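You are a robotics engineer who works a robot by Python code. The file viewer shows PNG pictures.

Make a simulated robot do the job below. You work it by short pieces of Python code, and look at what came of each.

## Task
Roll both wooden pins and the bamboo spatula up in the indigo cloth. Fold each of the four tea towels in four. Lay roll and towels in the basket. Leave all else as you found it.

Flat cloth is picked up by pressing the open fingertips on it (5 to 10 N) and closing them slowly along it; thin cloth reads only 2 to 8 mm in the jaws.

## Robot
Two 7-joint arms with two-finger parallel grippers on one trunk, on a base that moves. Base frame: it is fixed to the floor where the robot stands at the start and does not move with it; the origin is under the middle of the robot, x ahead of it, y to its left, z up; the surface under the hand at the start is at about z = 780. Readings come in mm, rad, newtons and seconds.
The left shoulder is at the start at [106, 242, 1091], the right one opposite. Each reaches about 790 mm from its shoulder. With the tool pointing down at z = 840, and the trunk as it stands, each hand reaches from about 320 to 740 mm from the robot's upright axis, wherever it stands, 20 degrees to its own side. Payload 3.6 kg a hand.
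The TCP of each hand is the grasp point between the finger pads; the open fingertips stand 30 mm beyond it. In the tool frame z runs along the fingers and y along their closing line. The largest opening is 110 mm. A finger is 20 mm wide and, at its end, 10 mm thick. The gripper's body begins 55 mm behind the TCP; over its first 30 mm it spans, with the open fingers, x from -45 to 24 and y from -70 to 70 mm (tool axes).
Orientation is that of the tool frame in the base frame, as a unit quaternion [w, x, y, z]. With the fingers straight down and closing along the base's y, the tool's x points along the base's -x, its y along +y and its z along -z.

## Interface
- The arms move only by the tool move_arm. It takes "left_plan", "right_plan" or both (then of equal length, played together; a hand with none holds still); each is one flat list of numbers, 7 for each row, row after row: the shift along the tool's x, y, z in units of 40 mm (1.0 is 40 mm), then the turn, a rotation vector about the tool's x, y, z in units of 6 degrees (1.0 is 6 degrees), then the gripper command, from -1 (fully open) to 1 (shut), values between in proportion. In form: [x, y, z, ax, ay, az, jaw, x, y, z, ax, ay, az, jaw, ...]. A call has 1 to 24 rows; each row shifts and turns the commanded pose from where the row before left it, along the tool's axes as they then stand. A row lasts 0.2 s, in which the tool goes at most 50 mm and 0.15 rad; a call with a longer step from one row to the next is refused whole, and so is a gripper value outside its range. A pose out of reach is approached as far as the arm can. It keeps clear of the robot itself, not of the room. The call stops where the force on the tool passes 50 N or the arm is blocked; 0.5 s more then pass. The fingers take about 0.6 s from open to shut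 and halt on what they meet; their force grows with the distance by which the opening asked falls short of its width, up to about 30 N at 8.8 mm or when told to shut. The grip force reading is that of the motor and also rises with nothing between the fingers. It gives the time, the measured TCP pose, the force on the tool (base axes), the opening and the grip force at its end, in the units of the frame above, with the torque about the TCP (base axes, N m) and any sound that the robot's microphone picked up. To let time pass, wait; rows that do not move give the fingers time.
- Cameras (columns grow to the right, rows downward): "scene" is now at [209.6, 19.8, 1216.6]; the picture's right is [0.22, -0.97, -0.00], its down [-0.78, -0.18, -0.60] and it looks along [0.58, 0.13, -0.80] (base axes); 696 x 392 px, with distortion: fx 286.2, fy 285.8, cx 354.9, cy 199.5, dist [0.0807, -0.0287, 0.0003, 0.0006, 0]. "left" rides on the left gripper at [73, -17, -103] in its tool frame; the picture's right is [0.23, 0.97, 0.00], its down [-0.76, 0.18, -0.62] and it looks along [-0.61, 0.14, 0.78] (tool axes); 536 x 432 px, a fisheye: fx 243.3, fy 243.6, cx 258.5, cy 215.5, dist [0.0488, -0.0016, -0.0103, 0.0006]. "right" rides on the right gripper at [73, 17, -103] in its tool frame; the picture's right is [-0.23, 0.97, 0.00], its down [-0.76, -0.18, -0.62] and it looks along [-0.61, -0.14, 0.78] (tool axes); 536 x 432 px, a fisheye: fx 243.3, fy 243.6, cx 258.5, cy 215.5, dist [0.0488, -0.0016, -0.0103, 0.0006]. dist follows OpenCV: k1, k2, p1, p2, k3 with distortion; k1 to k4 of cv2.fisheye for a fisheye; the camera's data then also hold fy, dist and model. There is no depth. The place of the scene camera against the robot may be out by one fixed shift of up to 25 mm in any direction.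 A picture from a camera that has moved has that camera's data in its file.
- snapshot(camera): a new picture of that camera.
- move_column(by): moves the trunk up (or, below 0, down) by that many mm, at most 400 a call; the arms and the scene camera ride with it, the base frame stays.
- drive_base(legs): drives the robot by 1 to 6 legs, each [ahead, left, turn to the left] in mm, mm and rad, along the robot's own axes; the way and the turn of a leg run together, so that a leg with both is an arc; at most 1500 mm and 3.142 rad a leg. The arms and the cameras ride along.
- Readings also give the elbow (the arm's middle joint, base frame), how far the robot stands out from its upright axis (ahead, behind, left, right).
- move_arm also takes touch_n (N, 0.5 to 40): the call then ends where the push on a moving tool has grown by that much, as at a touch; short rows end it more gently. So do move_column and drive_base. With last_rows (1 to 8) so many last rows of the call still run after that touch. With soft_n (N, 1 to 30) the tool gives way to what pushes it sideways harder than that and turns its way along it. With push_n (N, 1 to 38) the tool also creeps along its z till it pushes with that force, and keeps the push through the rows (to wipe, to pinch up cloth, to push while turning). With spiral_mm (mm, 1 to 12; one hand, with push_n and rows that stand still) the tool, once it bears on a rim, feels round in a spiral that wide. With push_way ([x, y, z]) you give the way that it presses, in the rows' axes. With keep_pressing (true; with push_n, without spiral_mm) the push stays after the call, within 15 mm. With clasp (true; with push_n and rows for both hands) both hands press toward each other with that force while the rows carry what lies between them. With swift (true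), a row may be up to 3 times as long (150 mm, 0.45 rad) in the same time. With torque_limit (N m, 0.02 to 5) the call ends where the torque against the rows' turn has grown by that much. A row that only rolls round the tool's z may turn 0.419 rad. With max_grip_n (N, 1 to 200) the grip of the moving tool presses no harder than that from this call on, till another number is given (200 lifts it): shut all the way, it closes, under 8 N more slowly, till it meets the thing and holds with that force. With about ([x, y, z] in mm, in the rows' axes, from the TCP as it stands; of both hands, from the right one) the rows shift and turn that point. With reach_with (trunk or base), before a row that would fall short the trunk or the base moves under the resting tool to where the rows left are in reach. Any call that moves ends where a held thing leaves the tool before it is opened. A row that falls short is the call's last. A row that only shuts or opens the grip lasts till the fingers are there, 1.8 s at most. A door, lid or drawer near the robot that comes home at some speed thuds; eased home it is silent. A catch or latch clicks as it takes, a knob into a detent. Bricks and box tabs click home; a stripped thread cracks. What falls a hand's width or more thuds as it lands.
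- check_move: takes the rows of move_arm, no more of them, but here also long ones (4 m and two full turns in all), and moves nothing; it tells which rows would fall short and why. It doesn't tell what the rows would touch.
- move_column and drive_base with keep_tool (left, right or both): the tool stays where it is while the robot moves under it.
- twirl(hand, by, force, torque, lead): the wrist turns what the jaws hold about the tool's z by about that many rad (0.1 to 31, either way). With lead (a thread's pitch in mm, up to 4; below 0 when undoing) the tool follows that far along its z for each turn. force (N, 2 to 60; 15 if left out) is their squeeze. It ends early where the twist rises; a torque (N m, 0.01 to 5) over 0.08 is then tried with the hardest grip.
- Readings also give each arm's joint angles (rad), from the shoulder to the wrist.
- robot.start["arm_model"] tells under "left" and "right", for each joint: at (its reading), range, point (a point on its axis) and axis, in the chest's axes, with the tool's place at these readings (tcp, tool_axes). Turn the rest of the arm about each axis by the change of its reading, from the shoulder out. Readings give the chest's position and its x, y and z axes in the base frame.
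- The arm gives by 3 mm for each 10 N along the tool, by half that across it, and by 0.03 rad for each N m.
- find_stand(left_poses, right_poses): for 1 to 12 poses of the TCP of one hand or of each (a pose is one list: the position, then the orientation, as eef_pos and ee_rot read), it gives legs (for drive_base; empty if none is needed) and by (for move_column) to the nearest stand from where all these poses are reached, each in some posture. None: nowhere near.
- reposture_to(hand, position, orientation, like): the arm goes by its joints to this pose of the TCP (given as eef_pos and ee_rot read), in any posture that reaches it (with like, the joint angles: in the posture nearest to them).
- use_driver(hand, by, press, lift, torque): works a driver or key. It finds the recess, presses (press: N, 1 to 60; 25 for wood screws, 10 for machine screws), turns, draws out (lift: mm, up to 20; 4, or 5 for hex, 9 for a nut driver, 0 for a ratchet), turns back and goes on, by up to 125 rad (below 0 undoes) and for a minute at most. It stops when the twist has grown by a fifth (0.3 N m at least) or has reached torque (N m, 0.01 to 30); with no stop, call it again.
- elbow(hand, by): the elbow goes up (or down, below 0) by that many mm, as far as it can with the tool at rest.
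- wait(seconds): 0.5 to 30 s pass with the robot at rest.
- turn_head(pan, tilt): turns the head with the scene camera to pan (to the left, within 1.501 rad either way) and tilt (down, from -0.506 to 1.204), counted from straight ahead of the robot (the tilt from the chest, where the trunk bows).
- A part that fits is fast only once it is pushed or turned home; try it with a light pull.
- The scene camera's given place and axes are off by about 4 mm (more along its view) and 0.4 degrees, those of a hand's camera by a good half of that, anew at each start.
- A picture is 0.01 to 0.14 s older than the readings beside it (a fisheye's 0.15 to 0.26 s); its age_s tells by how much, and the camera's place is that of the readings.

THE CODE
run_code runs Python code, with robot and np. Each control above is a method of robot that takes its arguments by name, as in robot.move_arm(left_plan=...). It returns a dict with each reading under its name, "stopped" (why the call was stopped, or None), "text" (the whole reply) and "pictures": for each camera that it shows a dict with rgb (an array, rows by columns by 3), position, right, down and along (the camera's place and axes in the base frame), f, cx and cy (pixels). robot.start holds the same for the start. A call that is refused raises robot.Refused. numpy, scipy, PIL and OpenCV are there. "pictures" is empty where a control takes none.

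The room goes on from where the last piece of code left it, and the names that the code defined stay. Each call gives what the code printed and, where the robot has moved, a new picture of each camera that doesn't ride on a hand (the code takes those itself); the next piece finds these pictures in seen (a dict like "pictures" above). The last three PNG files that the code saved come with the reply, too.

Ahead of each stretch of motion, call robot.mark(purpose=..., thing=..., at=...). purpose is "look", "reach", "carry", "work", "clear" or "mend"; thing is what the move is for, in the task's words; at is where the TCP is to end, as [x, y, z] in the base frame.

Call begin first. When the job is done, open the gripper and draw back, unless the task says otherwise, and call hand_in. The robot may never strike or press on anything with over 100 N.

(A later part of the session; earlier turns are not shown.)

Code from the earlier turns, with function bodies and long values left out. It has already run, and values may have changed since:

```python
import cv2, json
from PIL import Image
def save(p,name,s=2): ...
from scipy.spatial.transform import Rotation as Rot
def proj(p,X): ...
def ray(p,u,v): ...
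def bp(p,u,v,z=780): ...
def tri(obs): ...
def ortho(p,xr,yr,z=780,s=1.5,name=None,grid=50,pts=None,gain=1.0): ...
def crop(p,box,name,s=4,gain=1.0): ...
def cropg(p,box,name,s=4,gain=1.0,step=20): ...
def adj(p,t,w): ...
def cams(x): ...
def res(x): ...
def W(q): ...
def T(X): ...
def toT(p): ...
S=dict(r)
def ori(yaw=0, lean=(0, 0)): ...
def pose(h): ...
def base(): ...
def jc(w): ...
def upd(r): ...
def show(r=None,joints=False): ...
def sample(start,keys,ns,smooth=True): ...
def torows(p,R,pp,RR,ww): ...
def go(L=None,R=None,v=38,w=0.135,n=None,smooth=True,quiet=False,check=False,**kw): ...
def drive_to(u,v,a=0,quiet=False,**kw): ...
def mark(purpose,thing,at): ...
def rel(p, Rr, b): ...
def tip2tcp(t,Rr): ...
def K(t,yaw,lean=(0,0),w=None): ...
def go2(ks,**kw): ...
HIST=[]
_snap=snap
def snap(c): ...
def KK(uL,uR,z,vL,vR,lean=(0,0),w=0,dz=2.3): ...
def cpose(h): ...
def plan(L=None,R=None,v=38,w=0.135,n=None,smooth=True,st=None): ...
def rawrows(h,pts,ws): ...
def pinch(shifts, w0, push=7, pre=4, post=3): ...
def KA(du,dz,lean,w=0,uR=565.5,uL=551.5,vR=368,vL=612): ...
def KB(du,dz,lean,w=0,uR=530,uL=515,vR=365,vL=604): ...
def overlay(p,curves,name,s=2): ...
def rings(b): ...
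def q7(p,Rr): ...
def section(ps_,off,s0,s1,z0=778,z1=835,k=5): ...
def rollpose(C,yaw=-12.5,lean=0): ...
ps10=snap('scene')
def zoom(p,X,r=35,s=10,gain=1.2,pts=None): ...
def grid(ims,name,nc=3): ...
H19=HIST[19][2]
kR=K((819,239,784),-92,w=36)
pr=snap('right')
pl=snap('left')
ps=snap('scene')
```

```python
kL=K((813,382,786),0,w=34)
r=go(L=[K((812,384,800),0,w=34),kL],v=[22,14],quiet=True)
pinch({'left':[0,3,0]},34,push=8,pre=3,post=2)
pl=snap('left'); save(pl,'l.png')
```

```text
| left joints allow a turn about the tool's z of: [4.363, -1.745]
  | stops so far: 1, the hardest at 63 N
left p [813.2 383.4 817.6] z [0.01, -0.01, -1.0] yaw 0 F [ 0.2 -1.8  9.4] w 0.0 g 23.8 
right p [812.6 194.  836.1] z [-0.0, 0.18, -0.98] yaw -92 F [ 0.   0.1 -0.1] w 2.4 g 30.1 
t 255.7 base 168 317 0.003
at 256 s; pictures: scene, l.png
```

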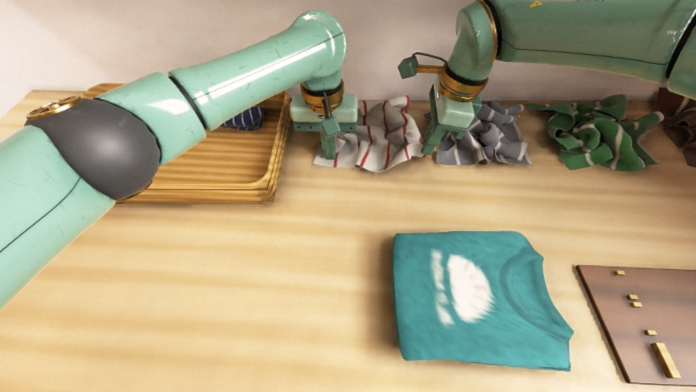

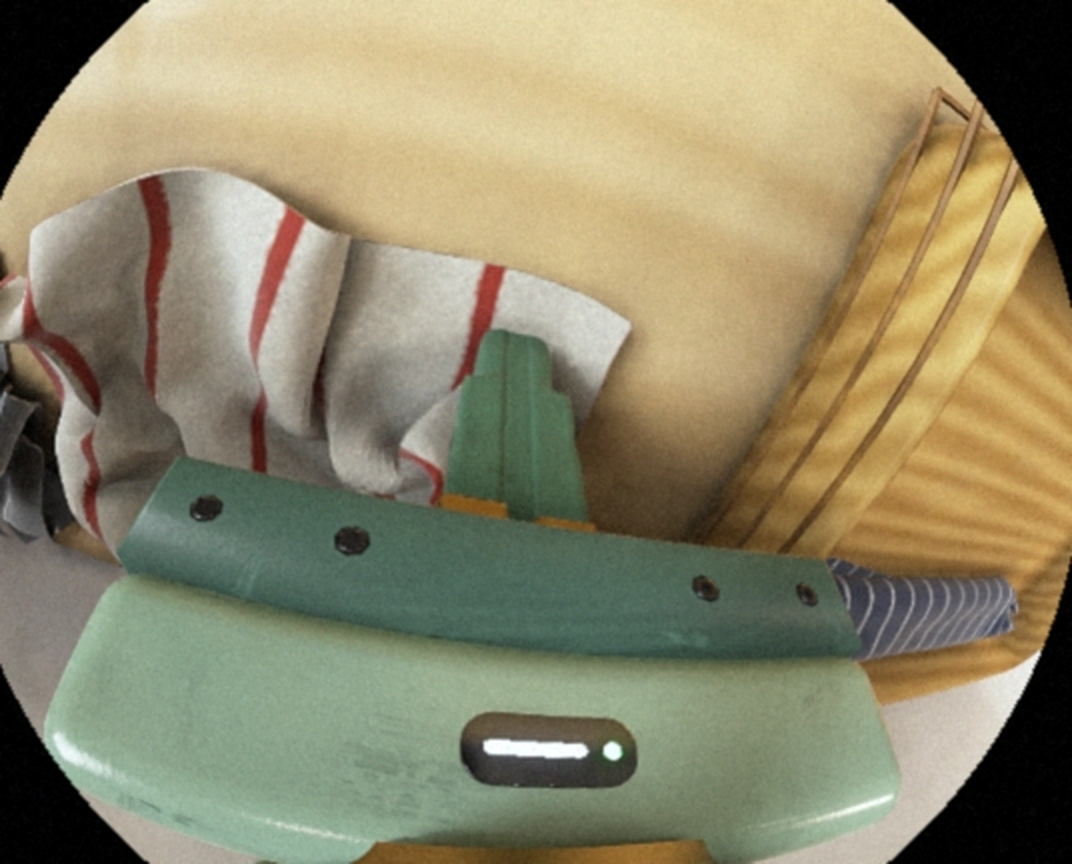

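```python
ortho(pl,(770,870),(330,440),z=784,s=8,grid=10,name='a.png',gain=1.3)
ps=snap('scene'); ortho(ps,(770,900),(300,440),z=784,s=7,grid=10,name='b.png',gain=1.1)
```

```text
at 256 s; pictures: a.png, b.png
```

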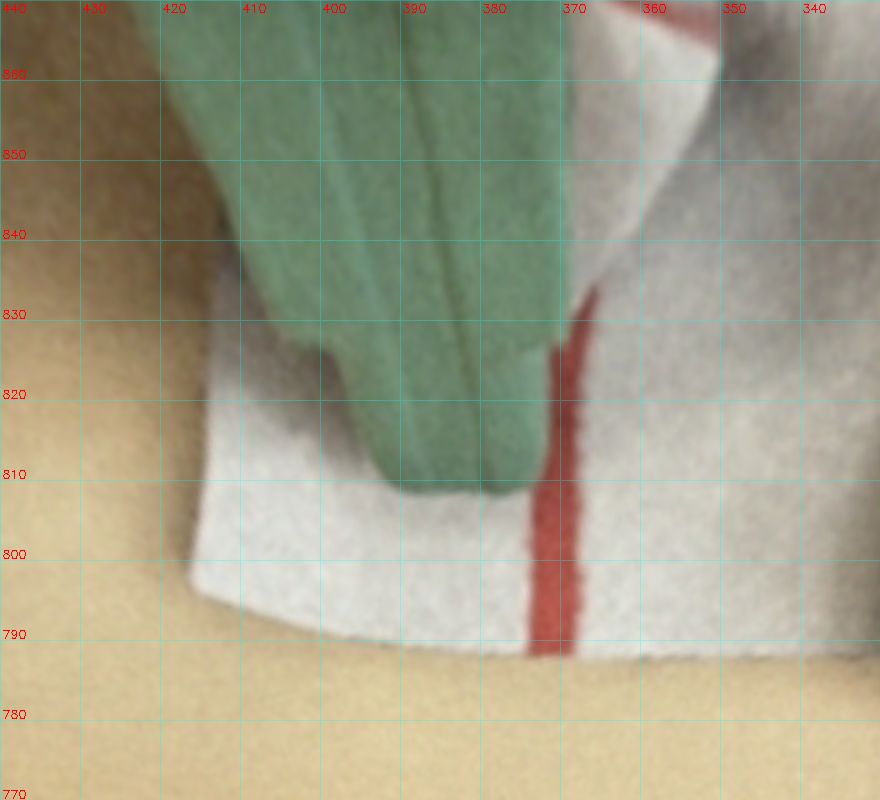

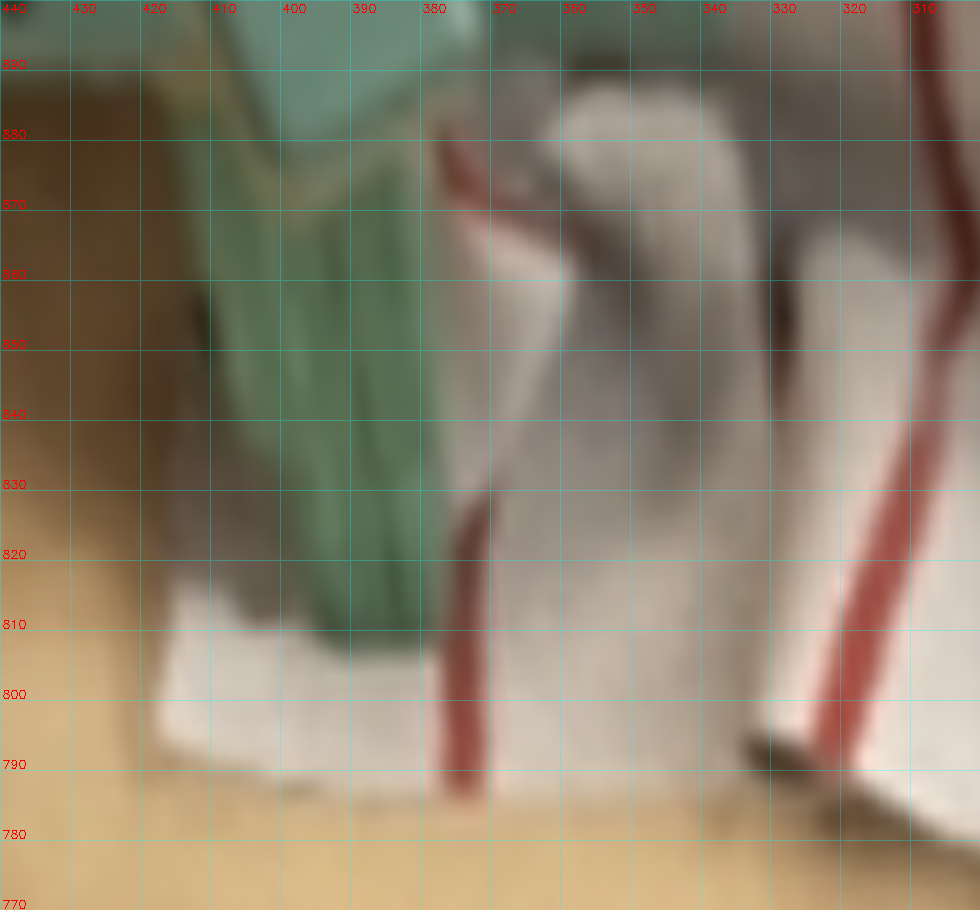

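```python
pr=snap('right')
def tipbox(h,w):
    p,R=pose(h); return [p+R.apply([x,y,30]) for x in (10,-10) for y in (-w/2-10,-w/2,w/2,w/2+10)]
grid([zoom(pl,tipbox('left',0)[1],30,14,1.6,pts=tipbox('left',0)),zoom(pr,tipbox('right',0)[1],30,14,1.6,pts=tipbox('right',2.4))],'a.png',nc=2)
```

```text
at 256 s; pictures: a.png
```

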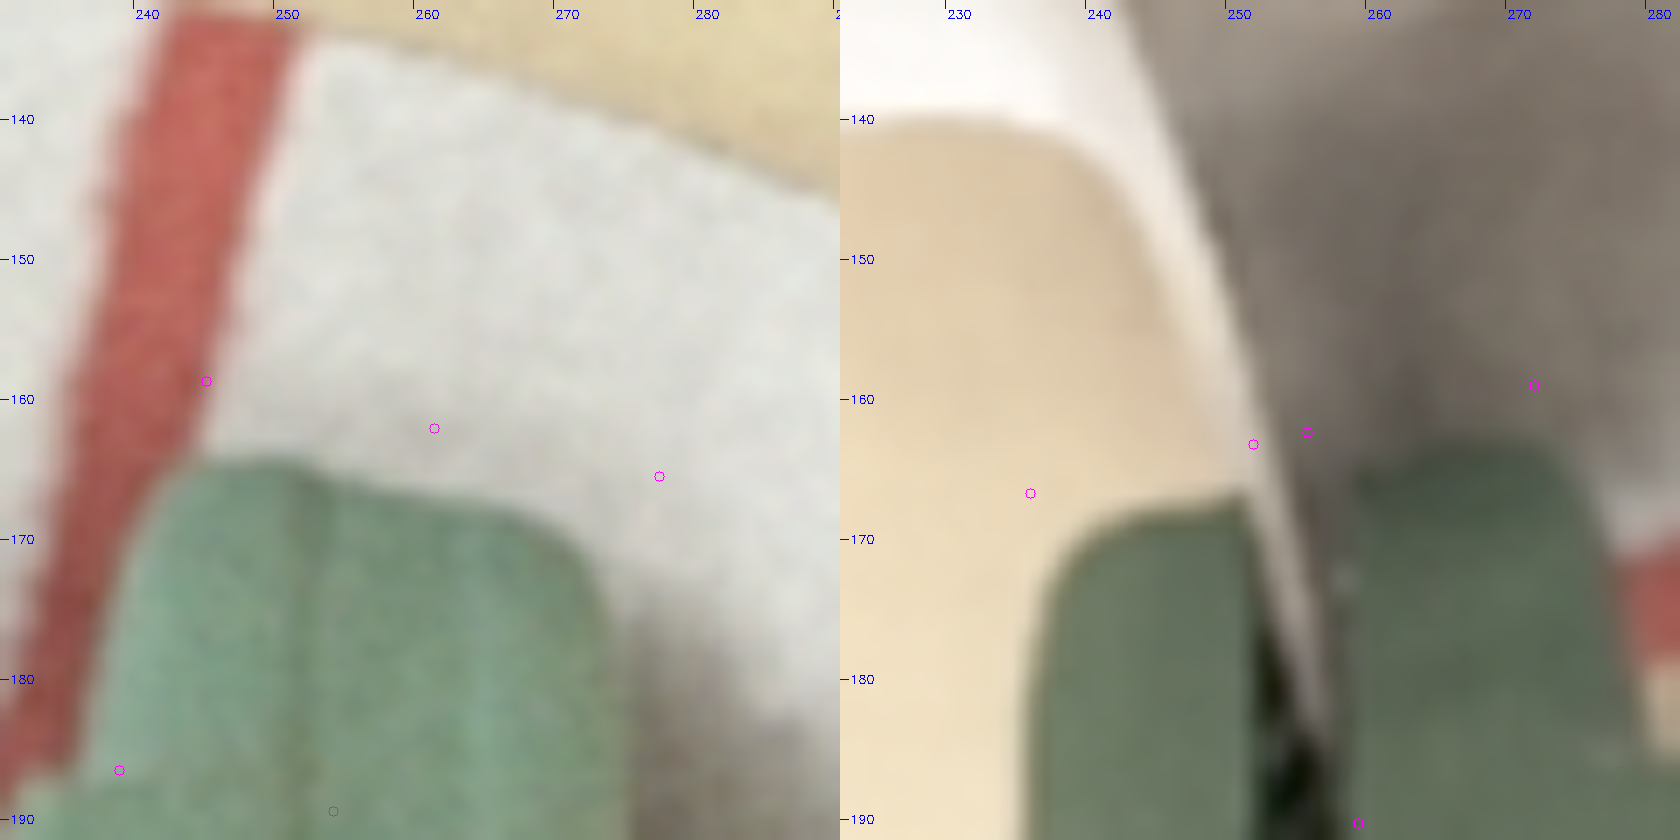

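```python
COR={'left':[1.0,2.9,0],'right':[0,-0.9,0]}
def snap(c):
    p=_snap(c)
    if c in COR: p=dict(p); p['position']=p['position']+pose(c)[1].apply(COR[c])
    HIST.append((c,S['time'],p)); return p
kL=K((803,396,788.5),0,w=36)
mark('mend','white tea towel',kL[0])
r=go(L=[K((809,386,794),0,w=0),K((803,395,794),0,w=36),kL],n=[1,2,1],quiet=True)
pinch({'left':[1.5,1.5,0]},36,push=8,pre=3,post=2)
pl=snap('left'); save(pl,'l.png')
```

```text
| left joints allow a turn about the tool's z of: [4.363, -1.745]
  | stops so far: 1, the hardest at 63 N
left p [804.6 397.8 816.8] z [-0.0, 0.0, -1.0] yaw -0 F [ 0.7 -0.1  8.9] w 3.2 g 4.5 
right p [812.5 194.2 836.1] z [-0.0, 0.18, -0.98] yaw -92 F [ 0.   0.4 -0.1] w 2.4 g 29.7 
t 265.8 base 168 317 0.003
at 266 s; pictures: scene, l.png
```

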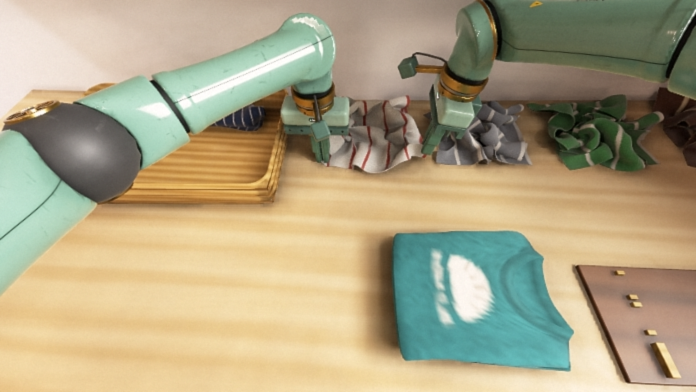

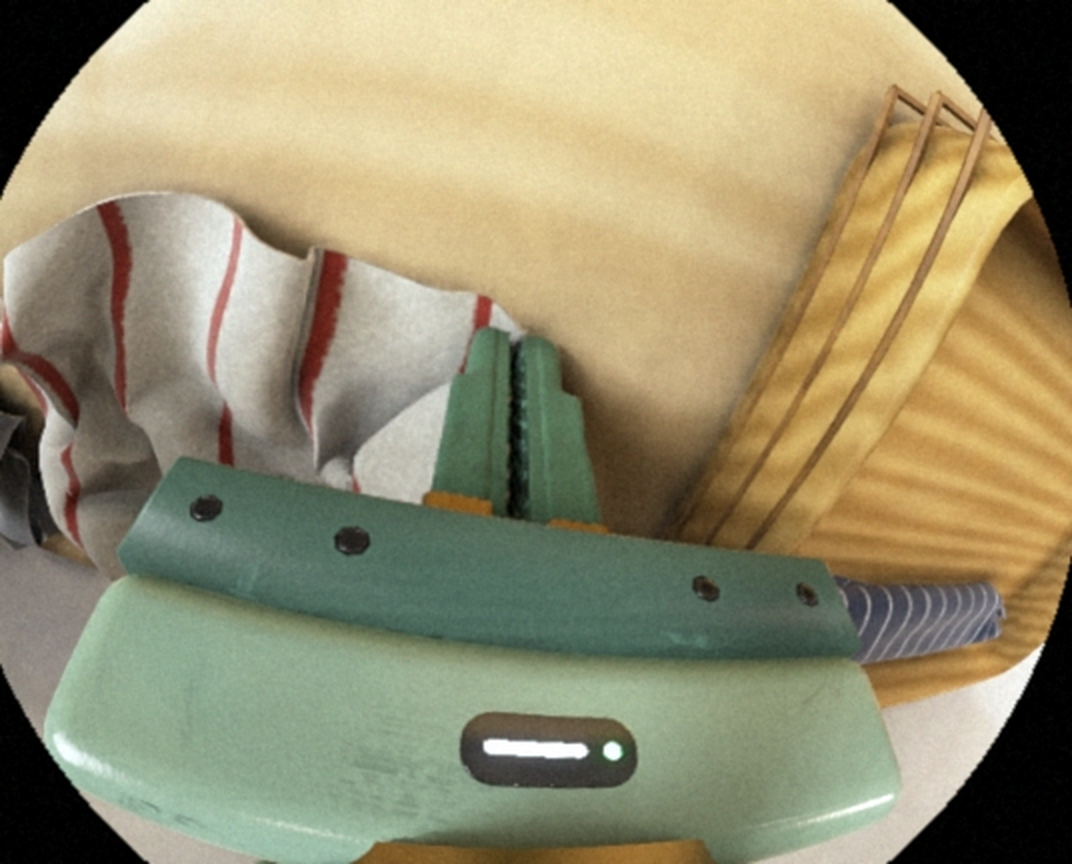

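```python
def pair(u,v,z,sp,yl=0,yr=-92,la=0,li=0,w=None,du=0):
    return (K((u+du,v+sp/2,z),yl,lean=(la,-li),w=w),K((u-du,v-sp/2,z),yr,lean=(la,li),w=w))
ks=[pair(800,303,830,225,li=5,la=3),pair(760,312,930,255,li=10,la=10),pair(690,317,1040,262,li=10,la=15),pair(640,317,1130,262,li=10,la=20)]
go2(ks,check=True)
mark('carry','white tea towel',(640,317,1160))
r=go2(ks[:2],v=[20,35])
print(S['left_grip_width'],S['right_grip_width'])
if S['left_grip_width']>0.6 and S['right_grip_width']>0.6 and not r['stopped']: r=go2(ks[2:],v=40)
pl=snap('left'); pr=snap('right'); ps=snap('scene'); save(pl,'l.png'); save(pr,'r.png'); save(ps,'s.png')
```

```text
12 rows: every row is in reach
  | left joints allow a turn about the tool's z of: [5.061, -2.094]
  | right joints allow a turn about the tool's z of: [4.014, -1.92]
  | stops so far: 1, the hardest at 63 N
left p [755.1 445.3 958.6] z [0.17, -0.17, -0.97] yaw -1 F [-0.5  0.2 -0.7] w 2.8 g 3.6 
right p [755.6 180.2 958.2] z [0.17, 0.17, -0.97] yaw -93 F [ 0.4  0.4 -0.4] w 2.4 g 29.9 
t 267.7 base 168 317 0.003
2.8 2.4
STOPPED: stopped in row 3 (right hand): the arm was blocked (hand on something outside); the commanded pose is now the measured one
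  | left joints allow a turn about the tool's z of: [5.236, -1.396]
  | right joints allow a turn about the tool's z of: [4.363, -2.094]
  | the left wrist leant on something, up to 55 N
  | hardest press of base, trunk or arm so far: 77 N
  | stops so far: 2, the hardest at 63 N
  | stopped in row 3 (right hand): the arm was blocked (hand on something outside); the commanded pose is now the measured one
left p [741.2 447.1 978.9] z [0.18, -0.17, -0.97] yaw -1 F [-0.6 -1.3 -0.7] w 2.8 g 3.9 
right p [737.4 177.5 956. ] z [0.16, 0.16, -0.97] yaw -93 F [ 0.1  0.9 -0.4] w 2.4 g 30.0 
t 269.4 base 168 317 0.001
at 269 s; hardest press of base, trunk or arm so far: 77 N; pictures: scene, l.png, r.png, s.png
```

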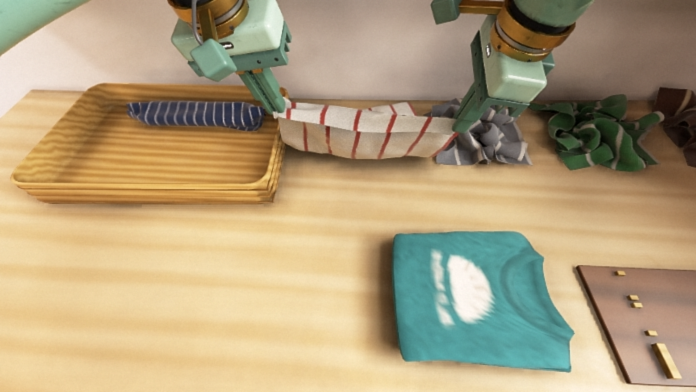

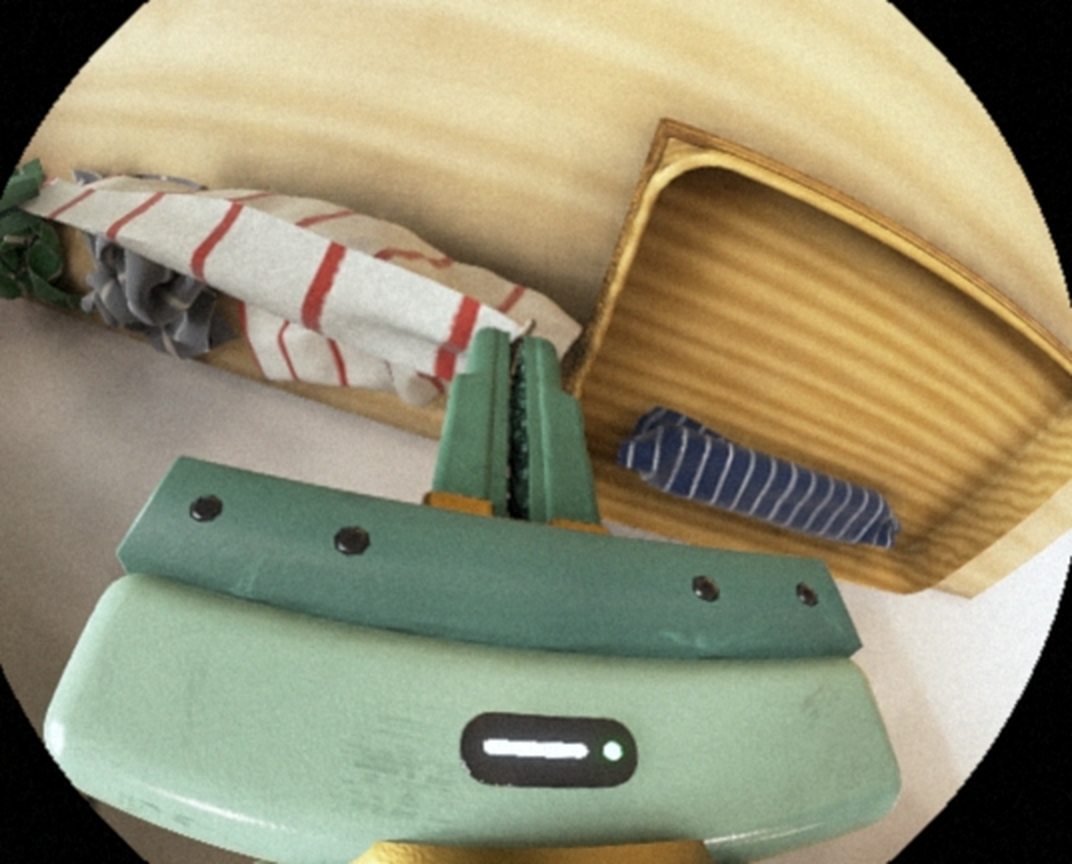

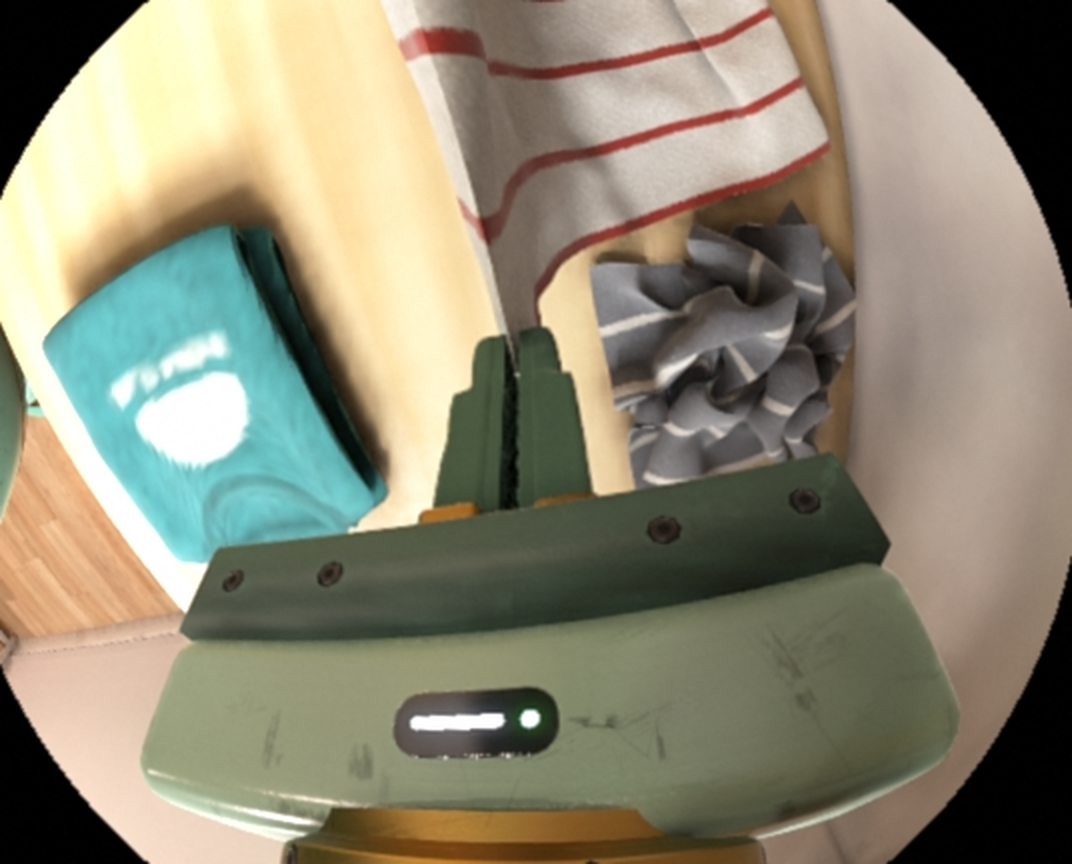

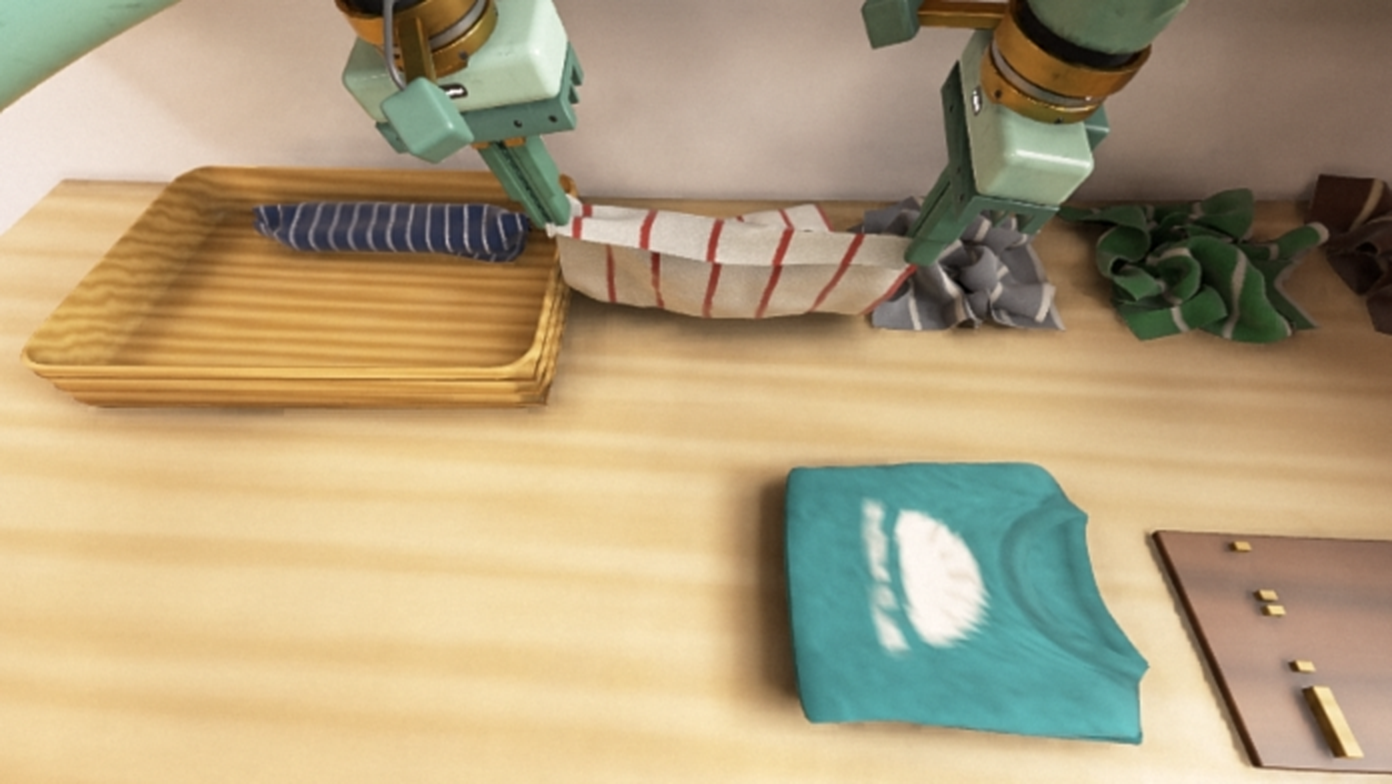

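```python
print(r['text'])
mark('look','what is above the table',(740,312,965))
r=upd(robot.turn_head(pan=0.0,tilt=0.15)); pu=snap('scene'); save(pu,'s.png'); print(pu['position'],pu['along'])
print(robot.start['arm_model']['left'])
```

```text
time: 269.4
left_eef_pos: [706.6, 500.0, 978.9]
left_ee_rot: [0.096, -0.036, 0.991, -0.084]
left_wrist_force: [-0.5, -1.3, -0.7]
left_moment: [-0.12, -0.07, -0.04]
left_grip_width: 2.8
left_grasp_force: 3.9
left_joint angles: [1.765, 0.6, -1.276, 1.695, 2.115, -1.95, 1.71]
left_elbow: [497.0, 750.0, 1086.9]
right_eef_pos: [722.5, 230.8, 956.0]
right_ee_rot: [-0.005, 0.688, 0.716, 0.116]
right_wrist_force: [0.0, 0.9, -0.4]
right_moment: [0.1, 0.01, 0.03]
right_grip_width: 2.4
right_grasp_force: 30.0
right_joint angles: [2.196, 0.611, -1.937, 1.716, -1.733, 1.382, -0.89]
right_elbow: [536.9, -42.0, 1184.0]
left joints allow a turn about the tool's z of: [5.236, -1.396]
right joints allow a turn about the tool's z of: [4.363, -2.094]
the left wrist leant on something, up to 55 N
trunk travel left (down, up): [-210.0, 553.0]
robot x, y, heading: [144.6, 328.8, 0.074]
stands out: [610.0, 310.0, 470.0, 470.0]
chest position: [234.7, 335.3, 1096.6]
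chest axes: [[0.9681, 0.07, -0.2407], [-0.0721, 0.9974, 0.0001], [0.2401, 0.0173, 0.9706]]
head pan, tilt: [0.051, 0.949]
hardest press of base, trunk or arm so far: 77 N
stops so far: 2, the hardest at 63 N
stopped in row 3 (right hand): the arm was blocked (hand on something outside); the commanded pose is now the measured one
[ 433.7  309.4 1299.1] [ 1.  -0.  -0.2]
{'at': [2.06507, 0.49445, -1.56591, 1.51844, 2.50088, -2.10504, 1.75702], 'range': [[-1.15192, 2.96706], [-0.40143, 2.56563], [-2.56563, 2.56563], [0.03491, 2.51327], [-2.86234, 2.86234], [-2.86234, 2.86234], [-3.00197, 3.00197]], 'point': [[19.2, 173.8, 0.1], [19.2, 241.8, 0.1], [91.8, 286.2, 39.2], [273.0, 364.2, 137.2], [336.9, 300.6, 172.2], [426.1, 133.3, 221.4], [439.7, 133.4, 168.1]], 'axis': [[0.0, -1.0, 0.0001], [-0.4749, 0.0001, 0.88], [-0.7746, -0.4746, -0.418], [0.4769, -0.0043, -0.8789], [-0.4552, 0.8542, -0.2512], [-0.9479, 0.1611, 0.2747], [-0.2469, -0.0007, 0.969]], 'slides': [False, False, False, False, False, False, False], 'tcp': [473.0, 133.5, 37.3], 'tool_axes': [[-0.969, 0.0014, -0.2469], [0.0012, 1.0, 0.001], [0.2469, 0.0007, -0.969]]}
at 271 s; hardest press of base, trunk or arm so far: 77 N; pictures: scene, s.png
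```

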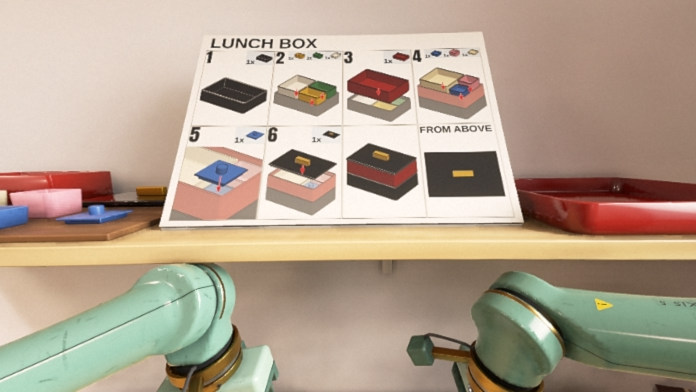

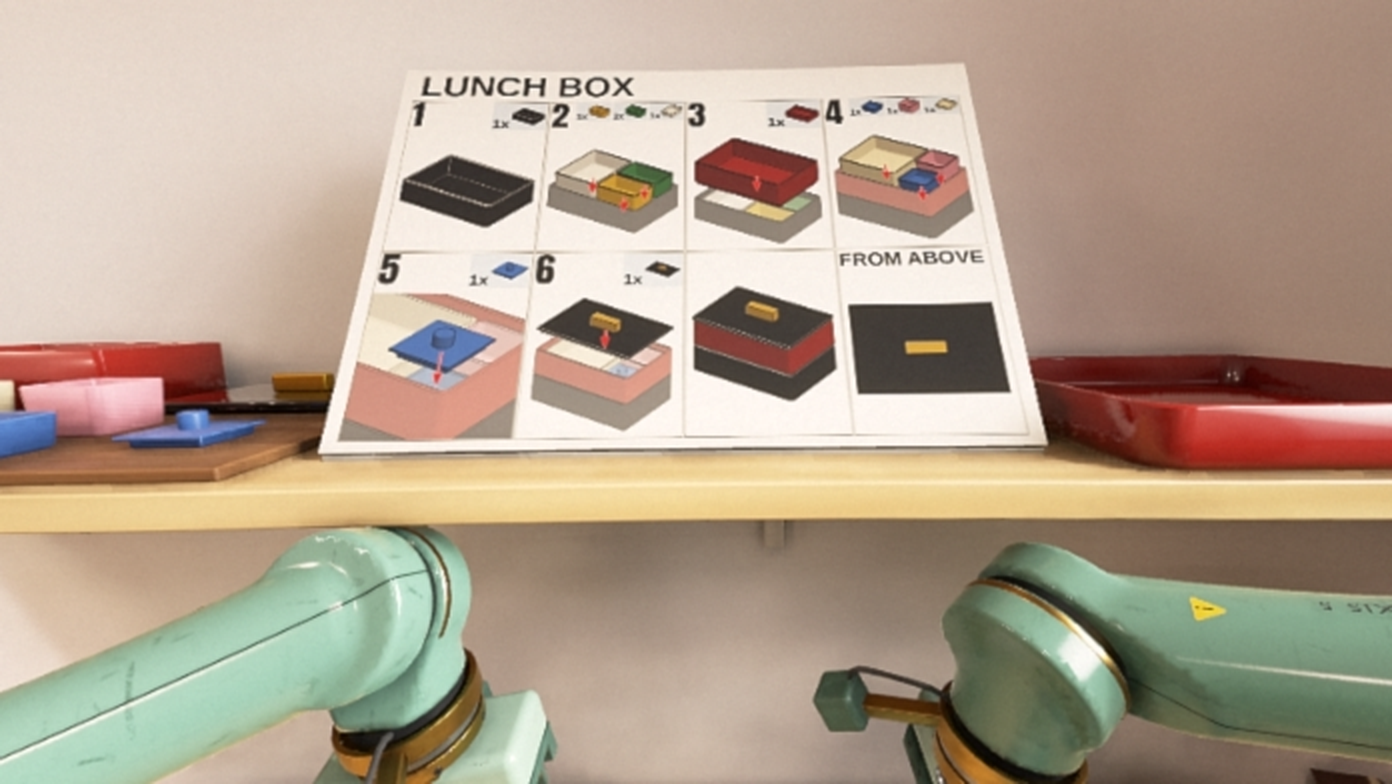

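```python
AM=robot.start['arm_model']
def chain(h,q=None,cp=None,ca=None):
    m=AM[h]; q=S[h+'_joint angles'] if q is None else q
    Rm=np.eye(3); t=np.zeros(3); pts=[]; axs=[]
    for a0,pt,ax_,qi in zip(m['at'],m['point'],m['axis'],q):
        P=Rm@np.array(pt)+t; A_=Rm@np.array(ax_); pts.append(P); axs.append(A_)
        Q=Rot.from_rotvec(A_*(qi-a0)).as_matrix(); Rm=Q@Rm; t=Q@(t-P)+P
    pts.append(Rm@np.array(m['tcp'])+t)
    ca=np.array(S['chest axes']); cp=np.array(S['chest position'])
    return np.array([T(cp+ca.T@p) for p in pts]),np.array([T(ca.T@a) for a in axs])
for h in ('left','right'): print(h,np.round(chain(h)[0]).tolist())
for z in (1190,1200,1210,1220): print(z,bp(pu,348,260.5,z),bp(pu,20,265,z),bp(pu,680,259,z))
print(proj(pu,chain('left')[0][5]),proj(pu,chain('right')[0][5]))
for u in (670,690,710,730):
    d=ray(pu,348,260.5); e=ray(pu,348,239.5); o=pu['position']; print(u,(o+d*(u-o[0])/d[0])[2],(o+e*(u-o[0])/e[0])[2])
cropg(pu,(100,220,620,340),'a.png',s=3)
```

```text
left [[277.0, 491.0, 1092.0], [277.0, 559.0, 1092.0], [354.0, 612.0, 1088.0], [551.0, 712.0, 1087.0], [618.0, 647.0, 1111.0], [705.0, 480.0, 1164.0], [715.0, 470.0, 1111.0], [740.0, 447.0, 980.0]]
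right [[277.0, 144.0, 1092.0], [277.0, 76.0, 1092.0], [348.0, 22.0, 1121.0], [532.0, -81.0, 1184.0], [604.0, -17.0, 1176.0], [705.0, 147.0, 1142.0], [714.0, 156.0, 1088.0], [737.0, 178.0, 957.0]]
1190 [ 722.9  316.4 1190. ] [ 719.7  640.9 1190. ] [ 736.6  -30.6 1190. ]
1200 [ 696.4  315.7 1200. ] [ 693.5  610.5 1200. ] [ 708.8    0.6 1200. ]
1210 [ 669.9  315.1 1210. ] [ 667.3  580.1 1210. ] [ 681.1   31.7 1210. ]
1220 [ 643.4  314.5 1220. ] [ 641.1  549.7 1220. ] [ 653.3   62.9 1220. ]
[180.6 294.3] [518.5 315.4]
670 1209.9600571752558 1228.5769879790023
690 1202.4163486047487 1222.6087874917446
710 1194.8726400342416 1216.6405870044866
730 1187.3289314637345 1210.672386517229
at 271 s; hardest press of base, trunk or arm so far: 77 N; pictures: a.png
```

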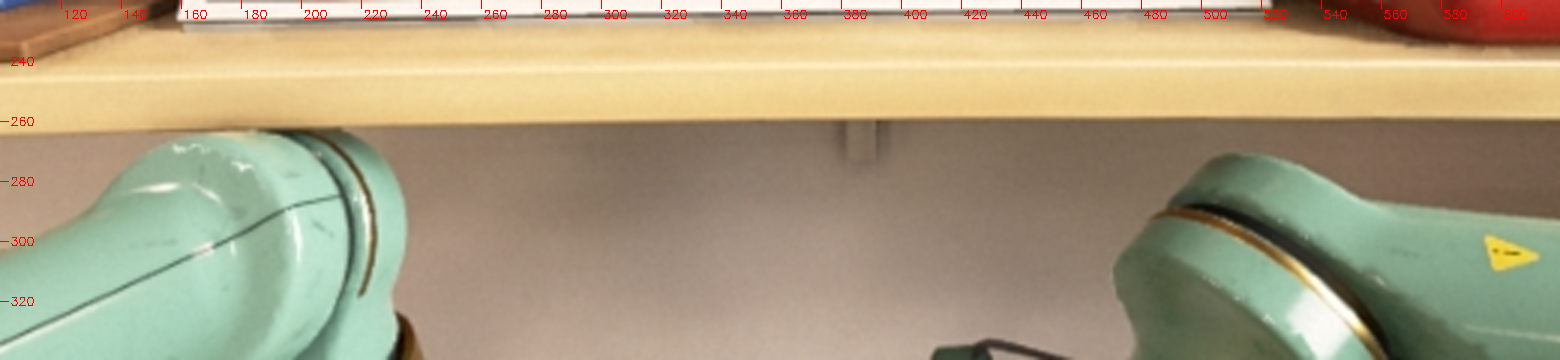

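```python
def shelf_ok(L=None,R=None,**kw):
    out=plan(L,R,**kw); worst=1e9
    for h,o in out.items():
        wp=o[2]-o[3].apply([0,0,188])
        d=np.hypot(np.maximum(695-wp[:,0],0),np.maximum(1198-wp[:,2],0))-42
        worst=min(worst,d[1:].min() if len(d)>1 else d.min())
    return round(float(worst))
def sh2(ks,**kw): return shelf_ok([k[0] for k in ks],[k[1] for k in ks],**kw)
ks=[pair(700,314,922,258,li=10,la=14),pair(655,317,965,262,li=10,la=20),pair(630,317,1050,264,li=10,la=24),pair(615,317,1135,264,li=10,la=26)]
print('shelf clearance',sh2(ks)); go2(ks,check=True)
mark('carry','white tea towel',(615,317,1160))
upd(robot.turn_head(pan=0.0,tilt=0.95))
r=go2(ks,v=[25,35,40,40]); show(joints=True)
pl=snap('left'); pr=snap('right'); ps=snap('scene'); save(pl,'l.png'); save(pr,'r.png'); save(ps,'s.png')
```

```text
shelf clearance 41
10 rows: every row is in reach
  | left joints allow a turn about the tool's z of: [5.585, -1.222]
  | right joints allow a turn about the tool's z of: [4.189, -2.269]
  | hardest press of base, trunk or arm so far: 77 N
  | stops so far: 2, the hardest at 63 N
left p [ 600.2  453.2 1160.8] z [0.44, -0.17, -0.88] yaw -2 F [-0.5 -3.5 -0.4] w 3.2 g 5.5 
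right p [ 601.2  180.1 1160.8] z [0.44, 0.17, -0.88] yaw -95 F [ 1.   3.4 -0.6] w 2.4 g 29.8 
t 275.1 base 168 317 0.001
left p [ 600.2  453.2 1160.8] z [0.44, -0.17, -0.88] yaw -2 F [-0.5 -3.5 -0.4] w 3.2 g 5.5 [2.3, 0.75, -1.23, 2.12, 2.52, -2.09, 2.17]
right p [ 601.2  180.1 1160.8] z [0.44, 0.17, -0.88] yaw -95 F [ 1.   3.4 -0.6] w 2.4 g 29.8 [2.67, 0.78, -1.66, 2.12, -1.72, 1.71, -0.7]
t 275.1 base 168 317 0.001
at 275 s; hardest press of base, trunk or arm so far: 77 N; pictures: scene, l.png, r.png, s.png
```

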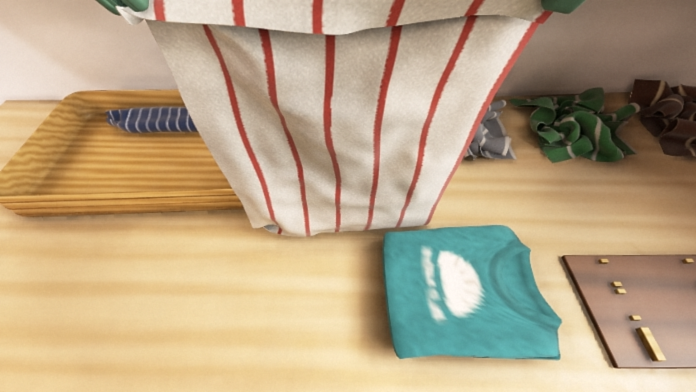

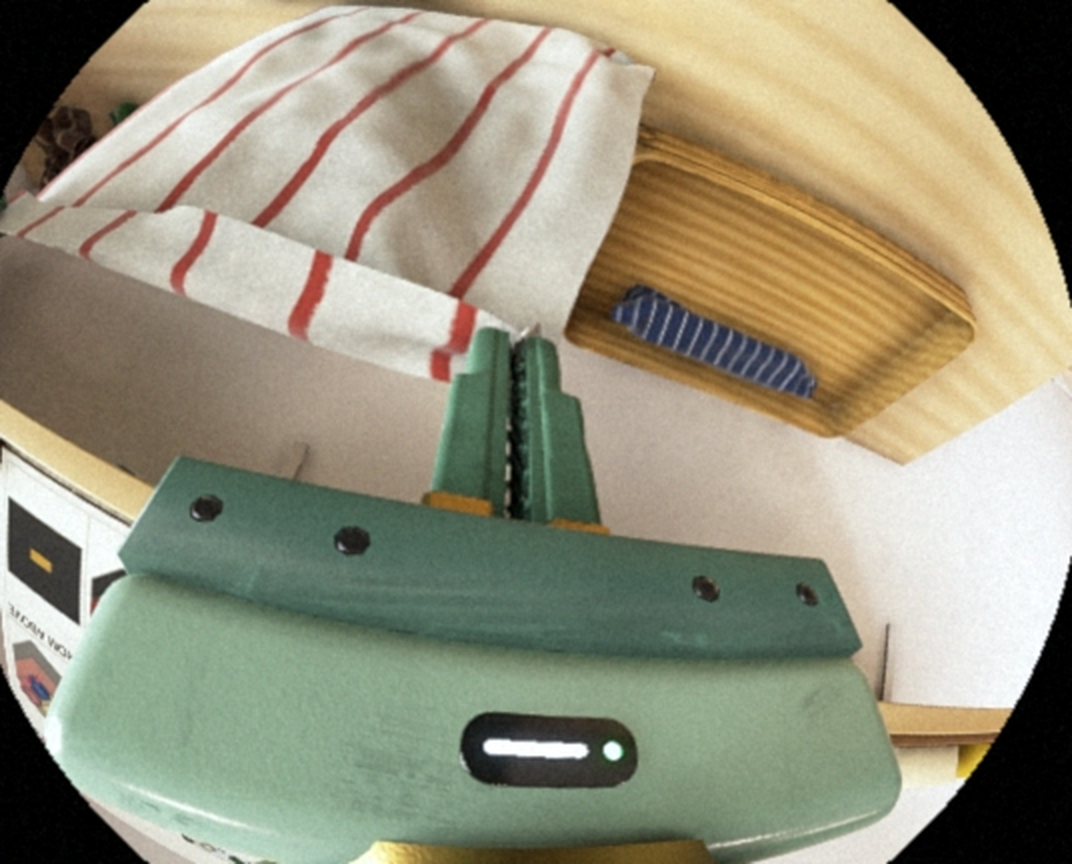

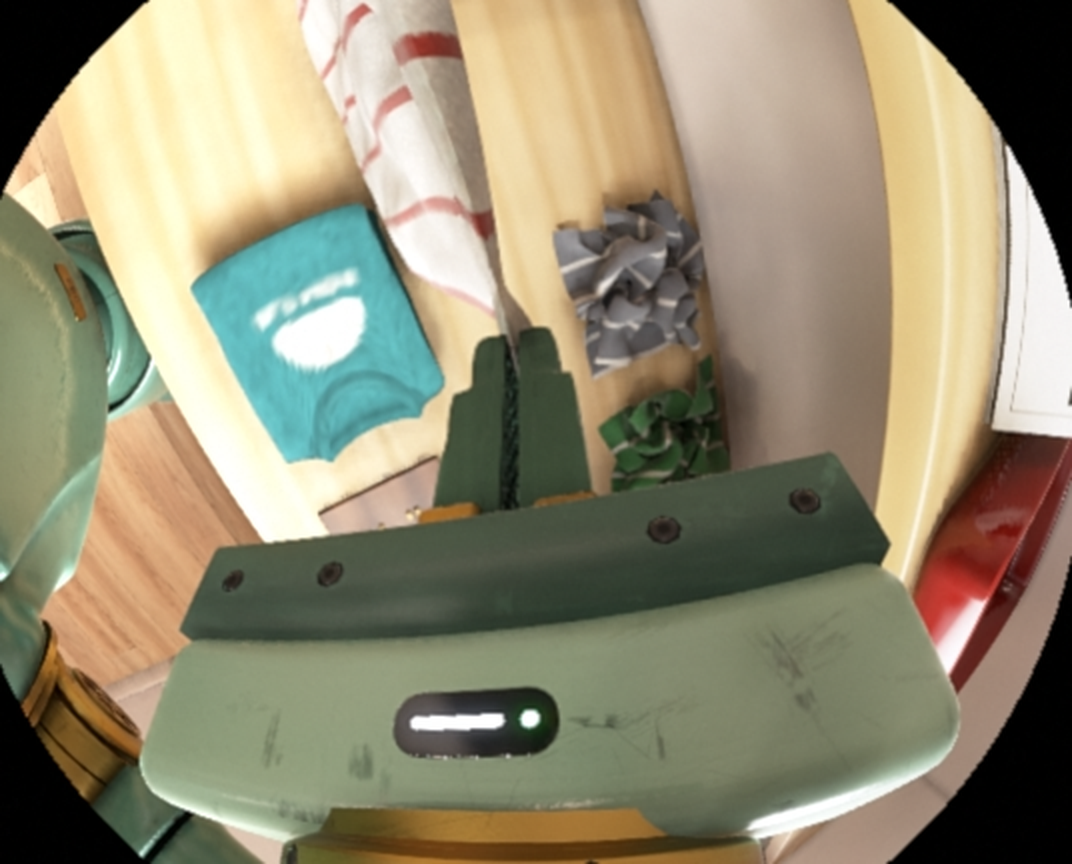

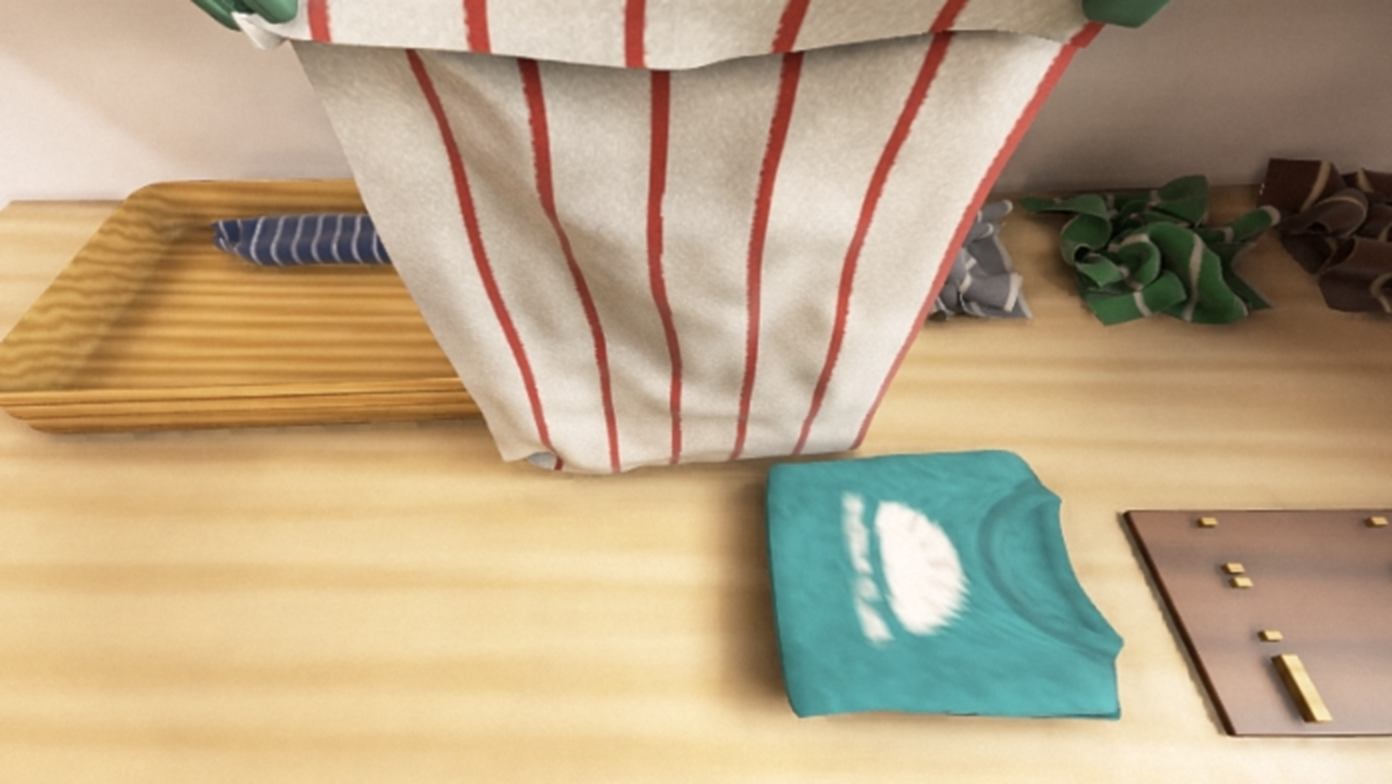

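```python
ks=[pair(590,317,1195,257,li=10,la=28),pair(560,317,1240,256,li=10,la=30)]
print('shelf clearance',sh2(ks)); go2(ks,check=True)
mark('carry','white tea towel',(545,317,1265))
r=go2(ks,v=30)
pl=snap('left'); pr=snap('right'); ps=snap('scene'); save(pl,'l.png'); save(ps,'s.png')
def vortho(p,u,vr,zr,s=3,name=None,gain=1.0,g=20):
    zs=np.arange(zr[1],zr[0],-1/s); ys=np.arange(vr[1],vr[0],-1/s); Y,Z=np.meshgrid(ys,zs)
    uv=proj(p,np.stack([np.full_like(Y,u),Y,Z],-1)).astype(np.float32); im=cv2.remap(p['rgb'],uv[...,0],uv[...,1],cv2.INTER_CUBIC)
    im=np.ascontiguousarray((255*(im/255.)**(1/gain)).astype(np.uint8))
    for z in range(int(zr[0])//g*g+g,int(zr[1]),g): k=int((zr[1]-z)*s); cv2.line(im,(0,k),(12,k),(255,0,0),1); cv2.putText(im,str(z),(14,k+4),0,0.4,(255,0,0),1)
    for y in range(int(vr[0])//g*g+g,int(vr[1]),g): k=int((vr[1]-y)*s); cv2.line(im,(k,0),(k,12),(255,0,0),1); cv2.putText(im,str(y),(k-10,24),0,0.4,(255,0,0),1)
    if name: Image.fromarray(im).save(name)
    return im
_=vortho(ps,565,(130,510),(780,1150),3,'a.png')
```

```text
shelf clearance 165
4 rows: every row is in reach
  | left joints allow a turn about the tool's z of: [5.236, -1.047]
  | right joints allow a turn about the tool's z of: [4.189, -2.094]
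  | hardest press of base, trunk or arm so far: 77 N
  | stops so far: 2, the hardest at 63 N
left p [ 545.6  450.7 1266. ] z [0.5, -0.17, -0.85] yaw -3 F [-0.3 -0.1 -0.9] w 2.8 g 3.3 
right p [ 545.9  184.5 1265.6] z [0.49, 0.17, -0.85] yaw -95 F [ 0.4 -0.2 -0.5] w 2.4 g 30.0 
t 278.6 base 168 317 0.001
at 279 s; hardest press of base, trunk or arm so far: 77 N; pictures: scene, l.png, s.png, a.png
```

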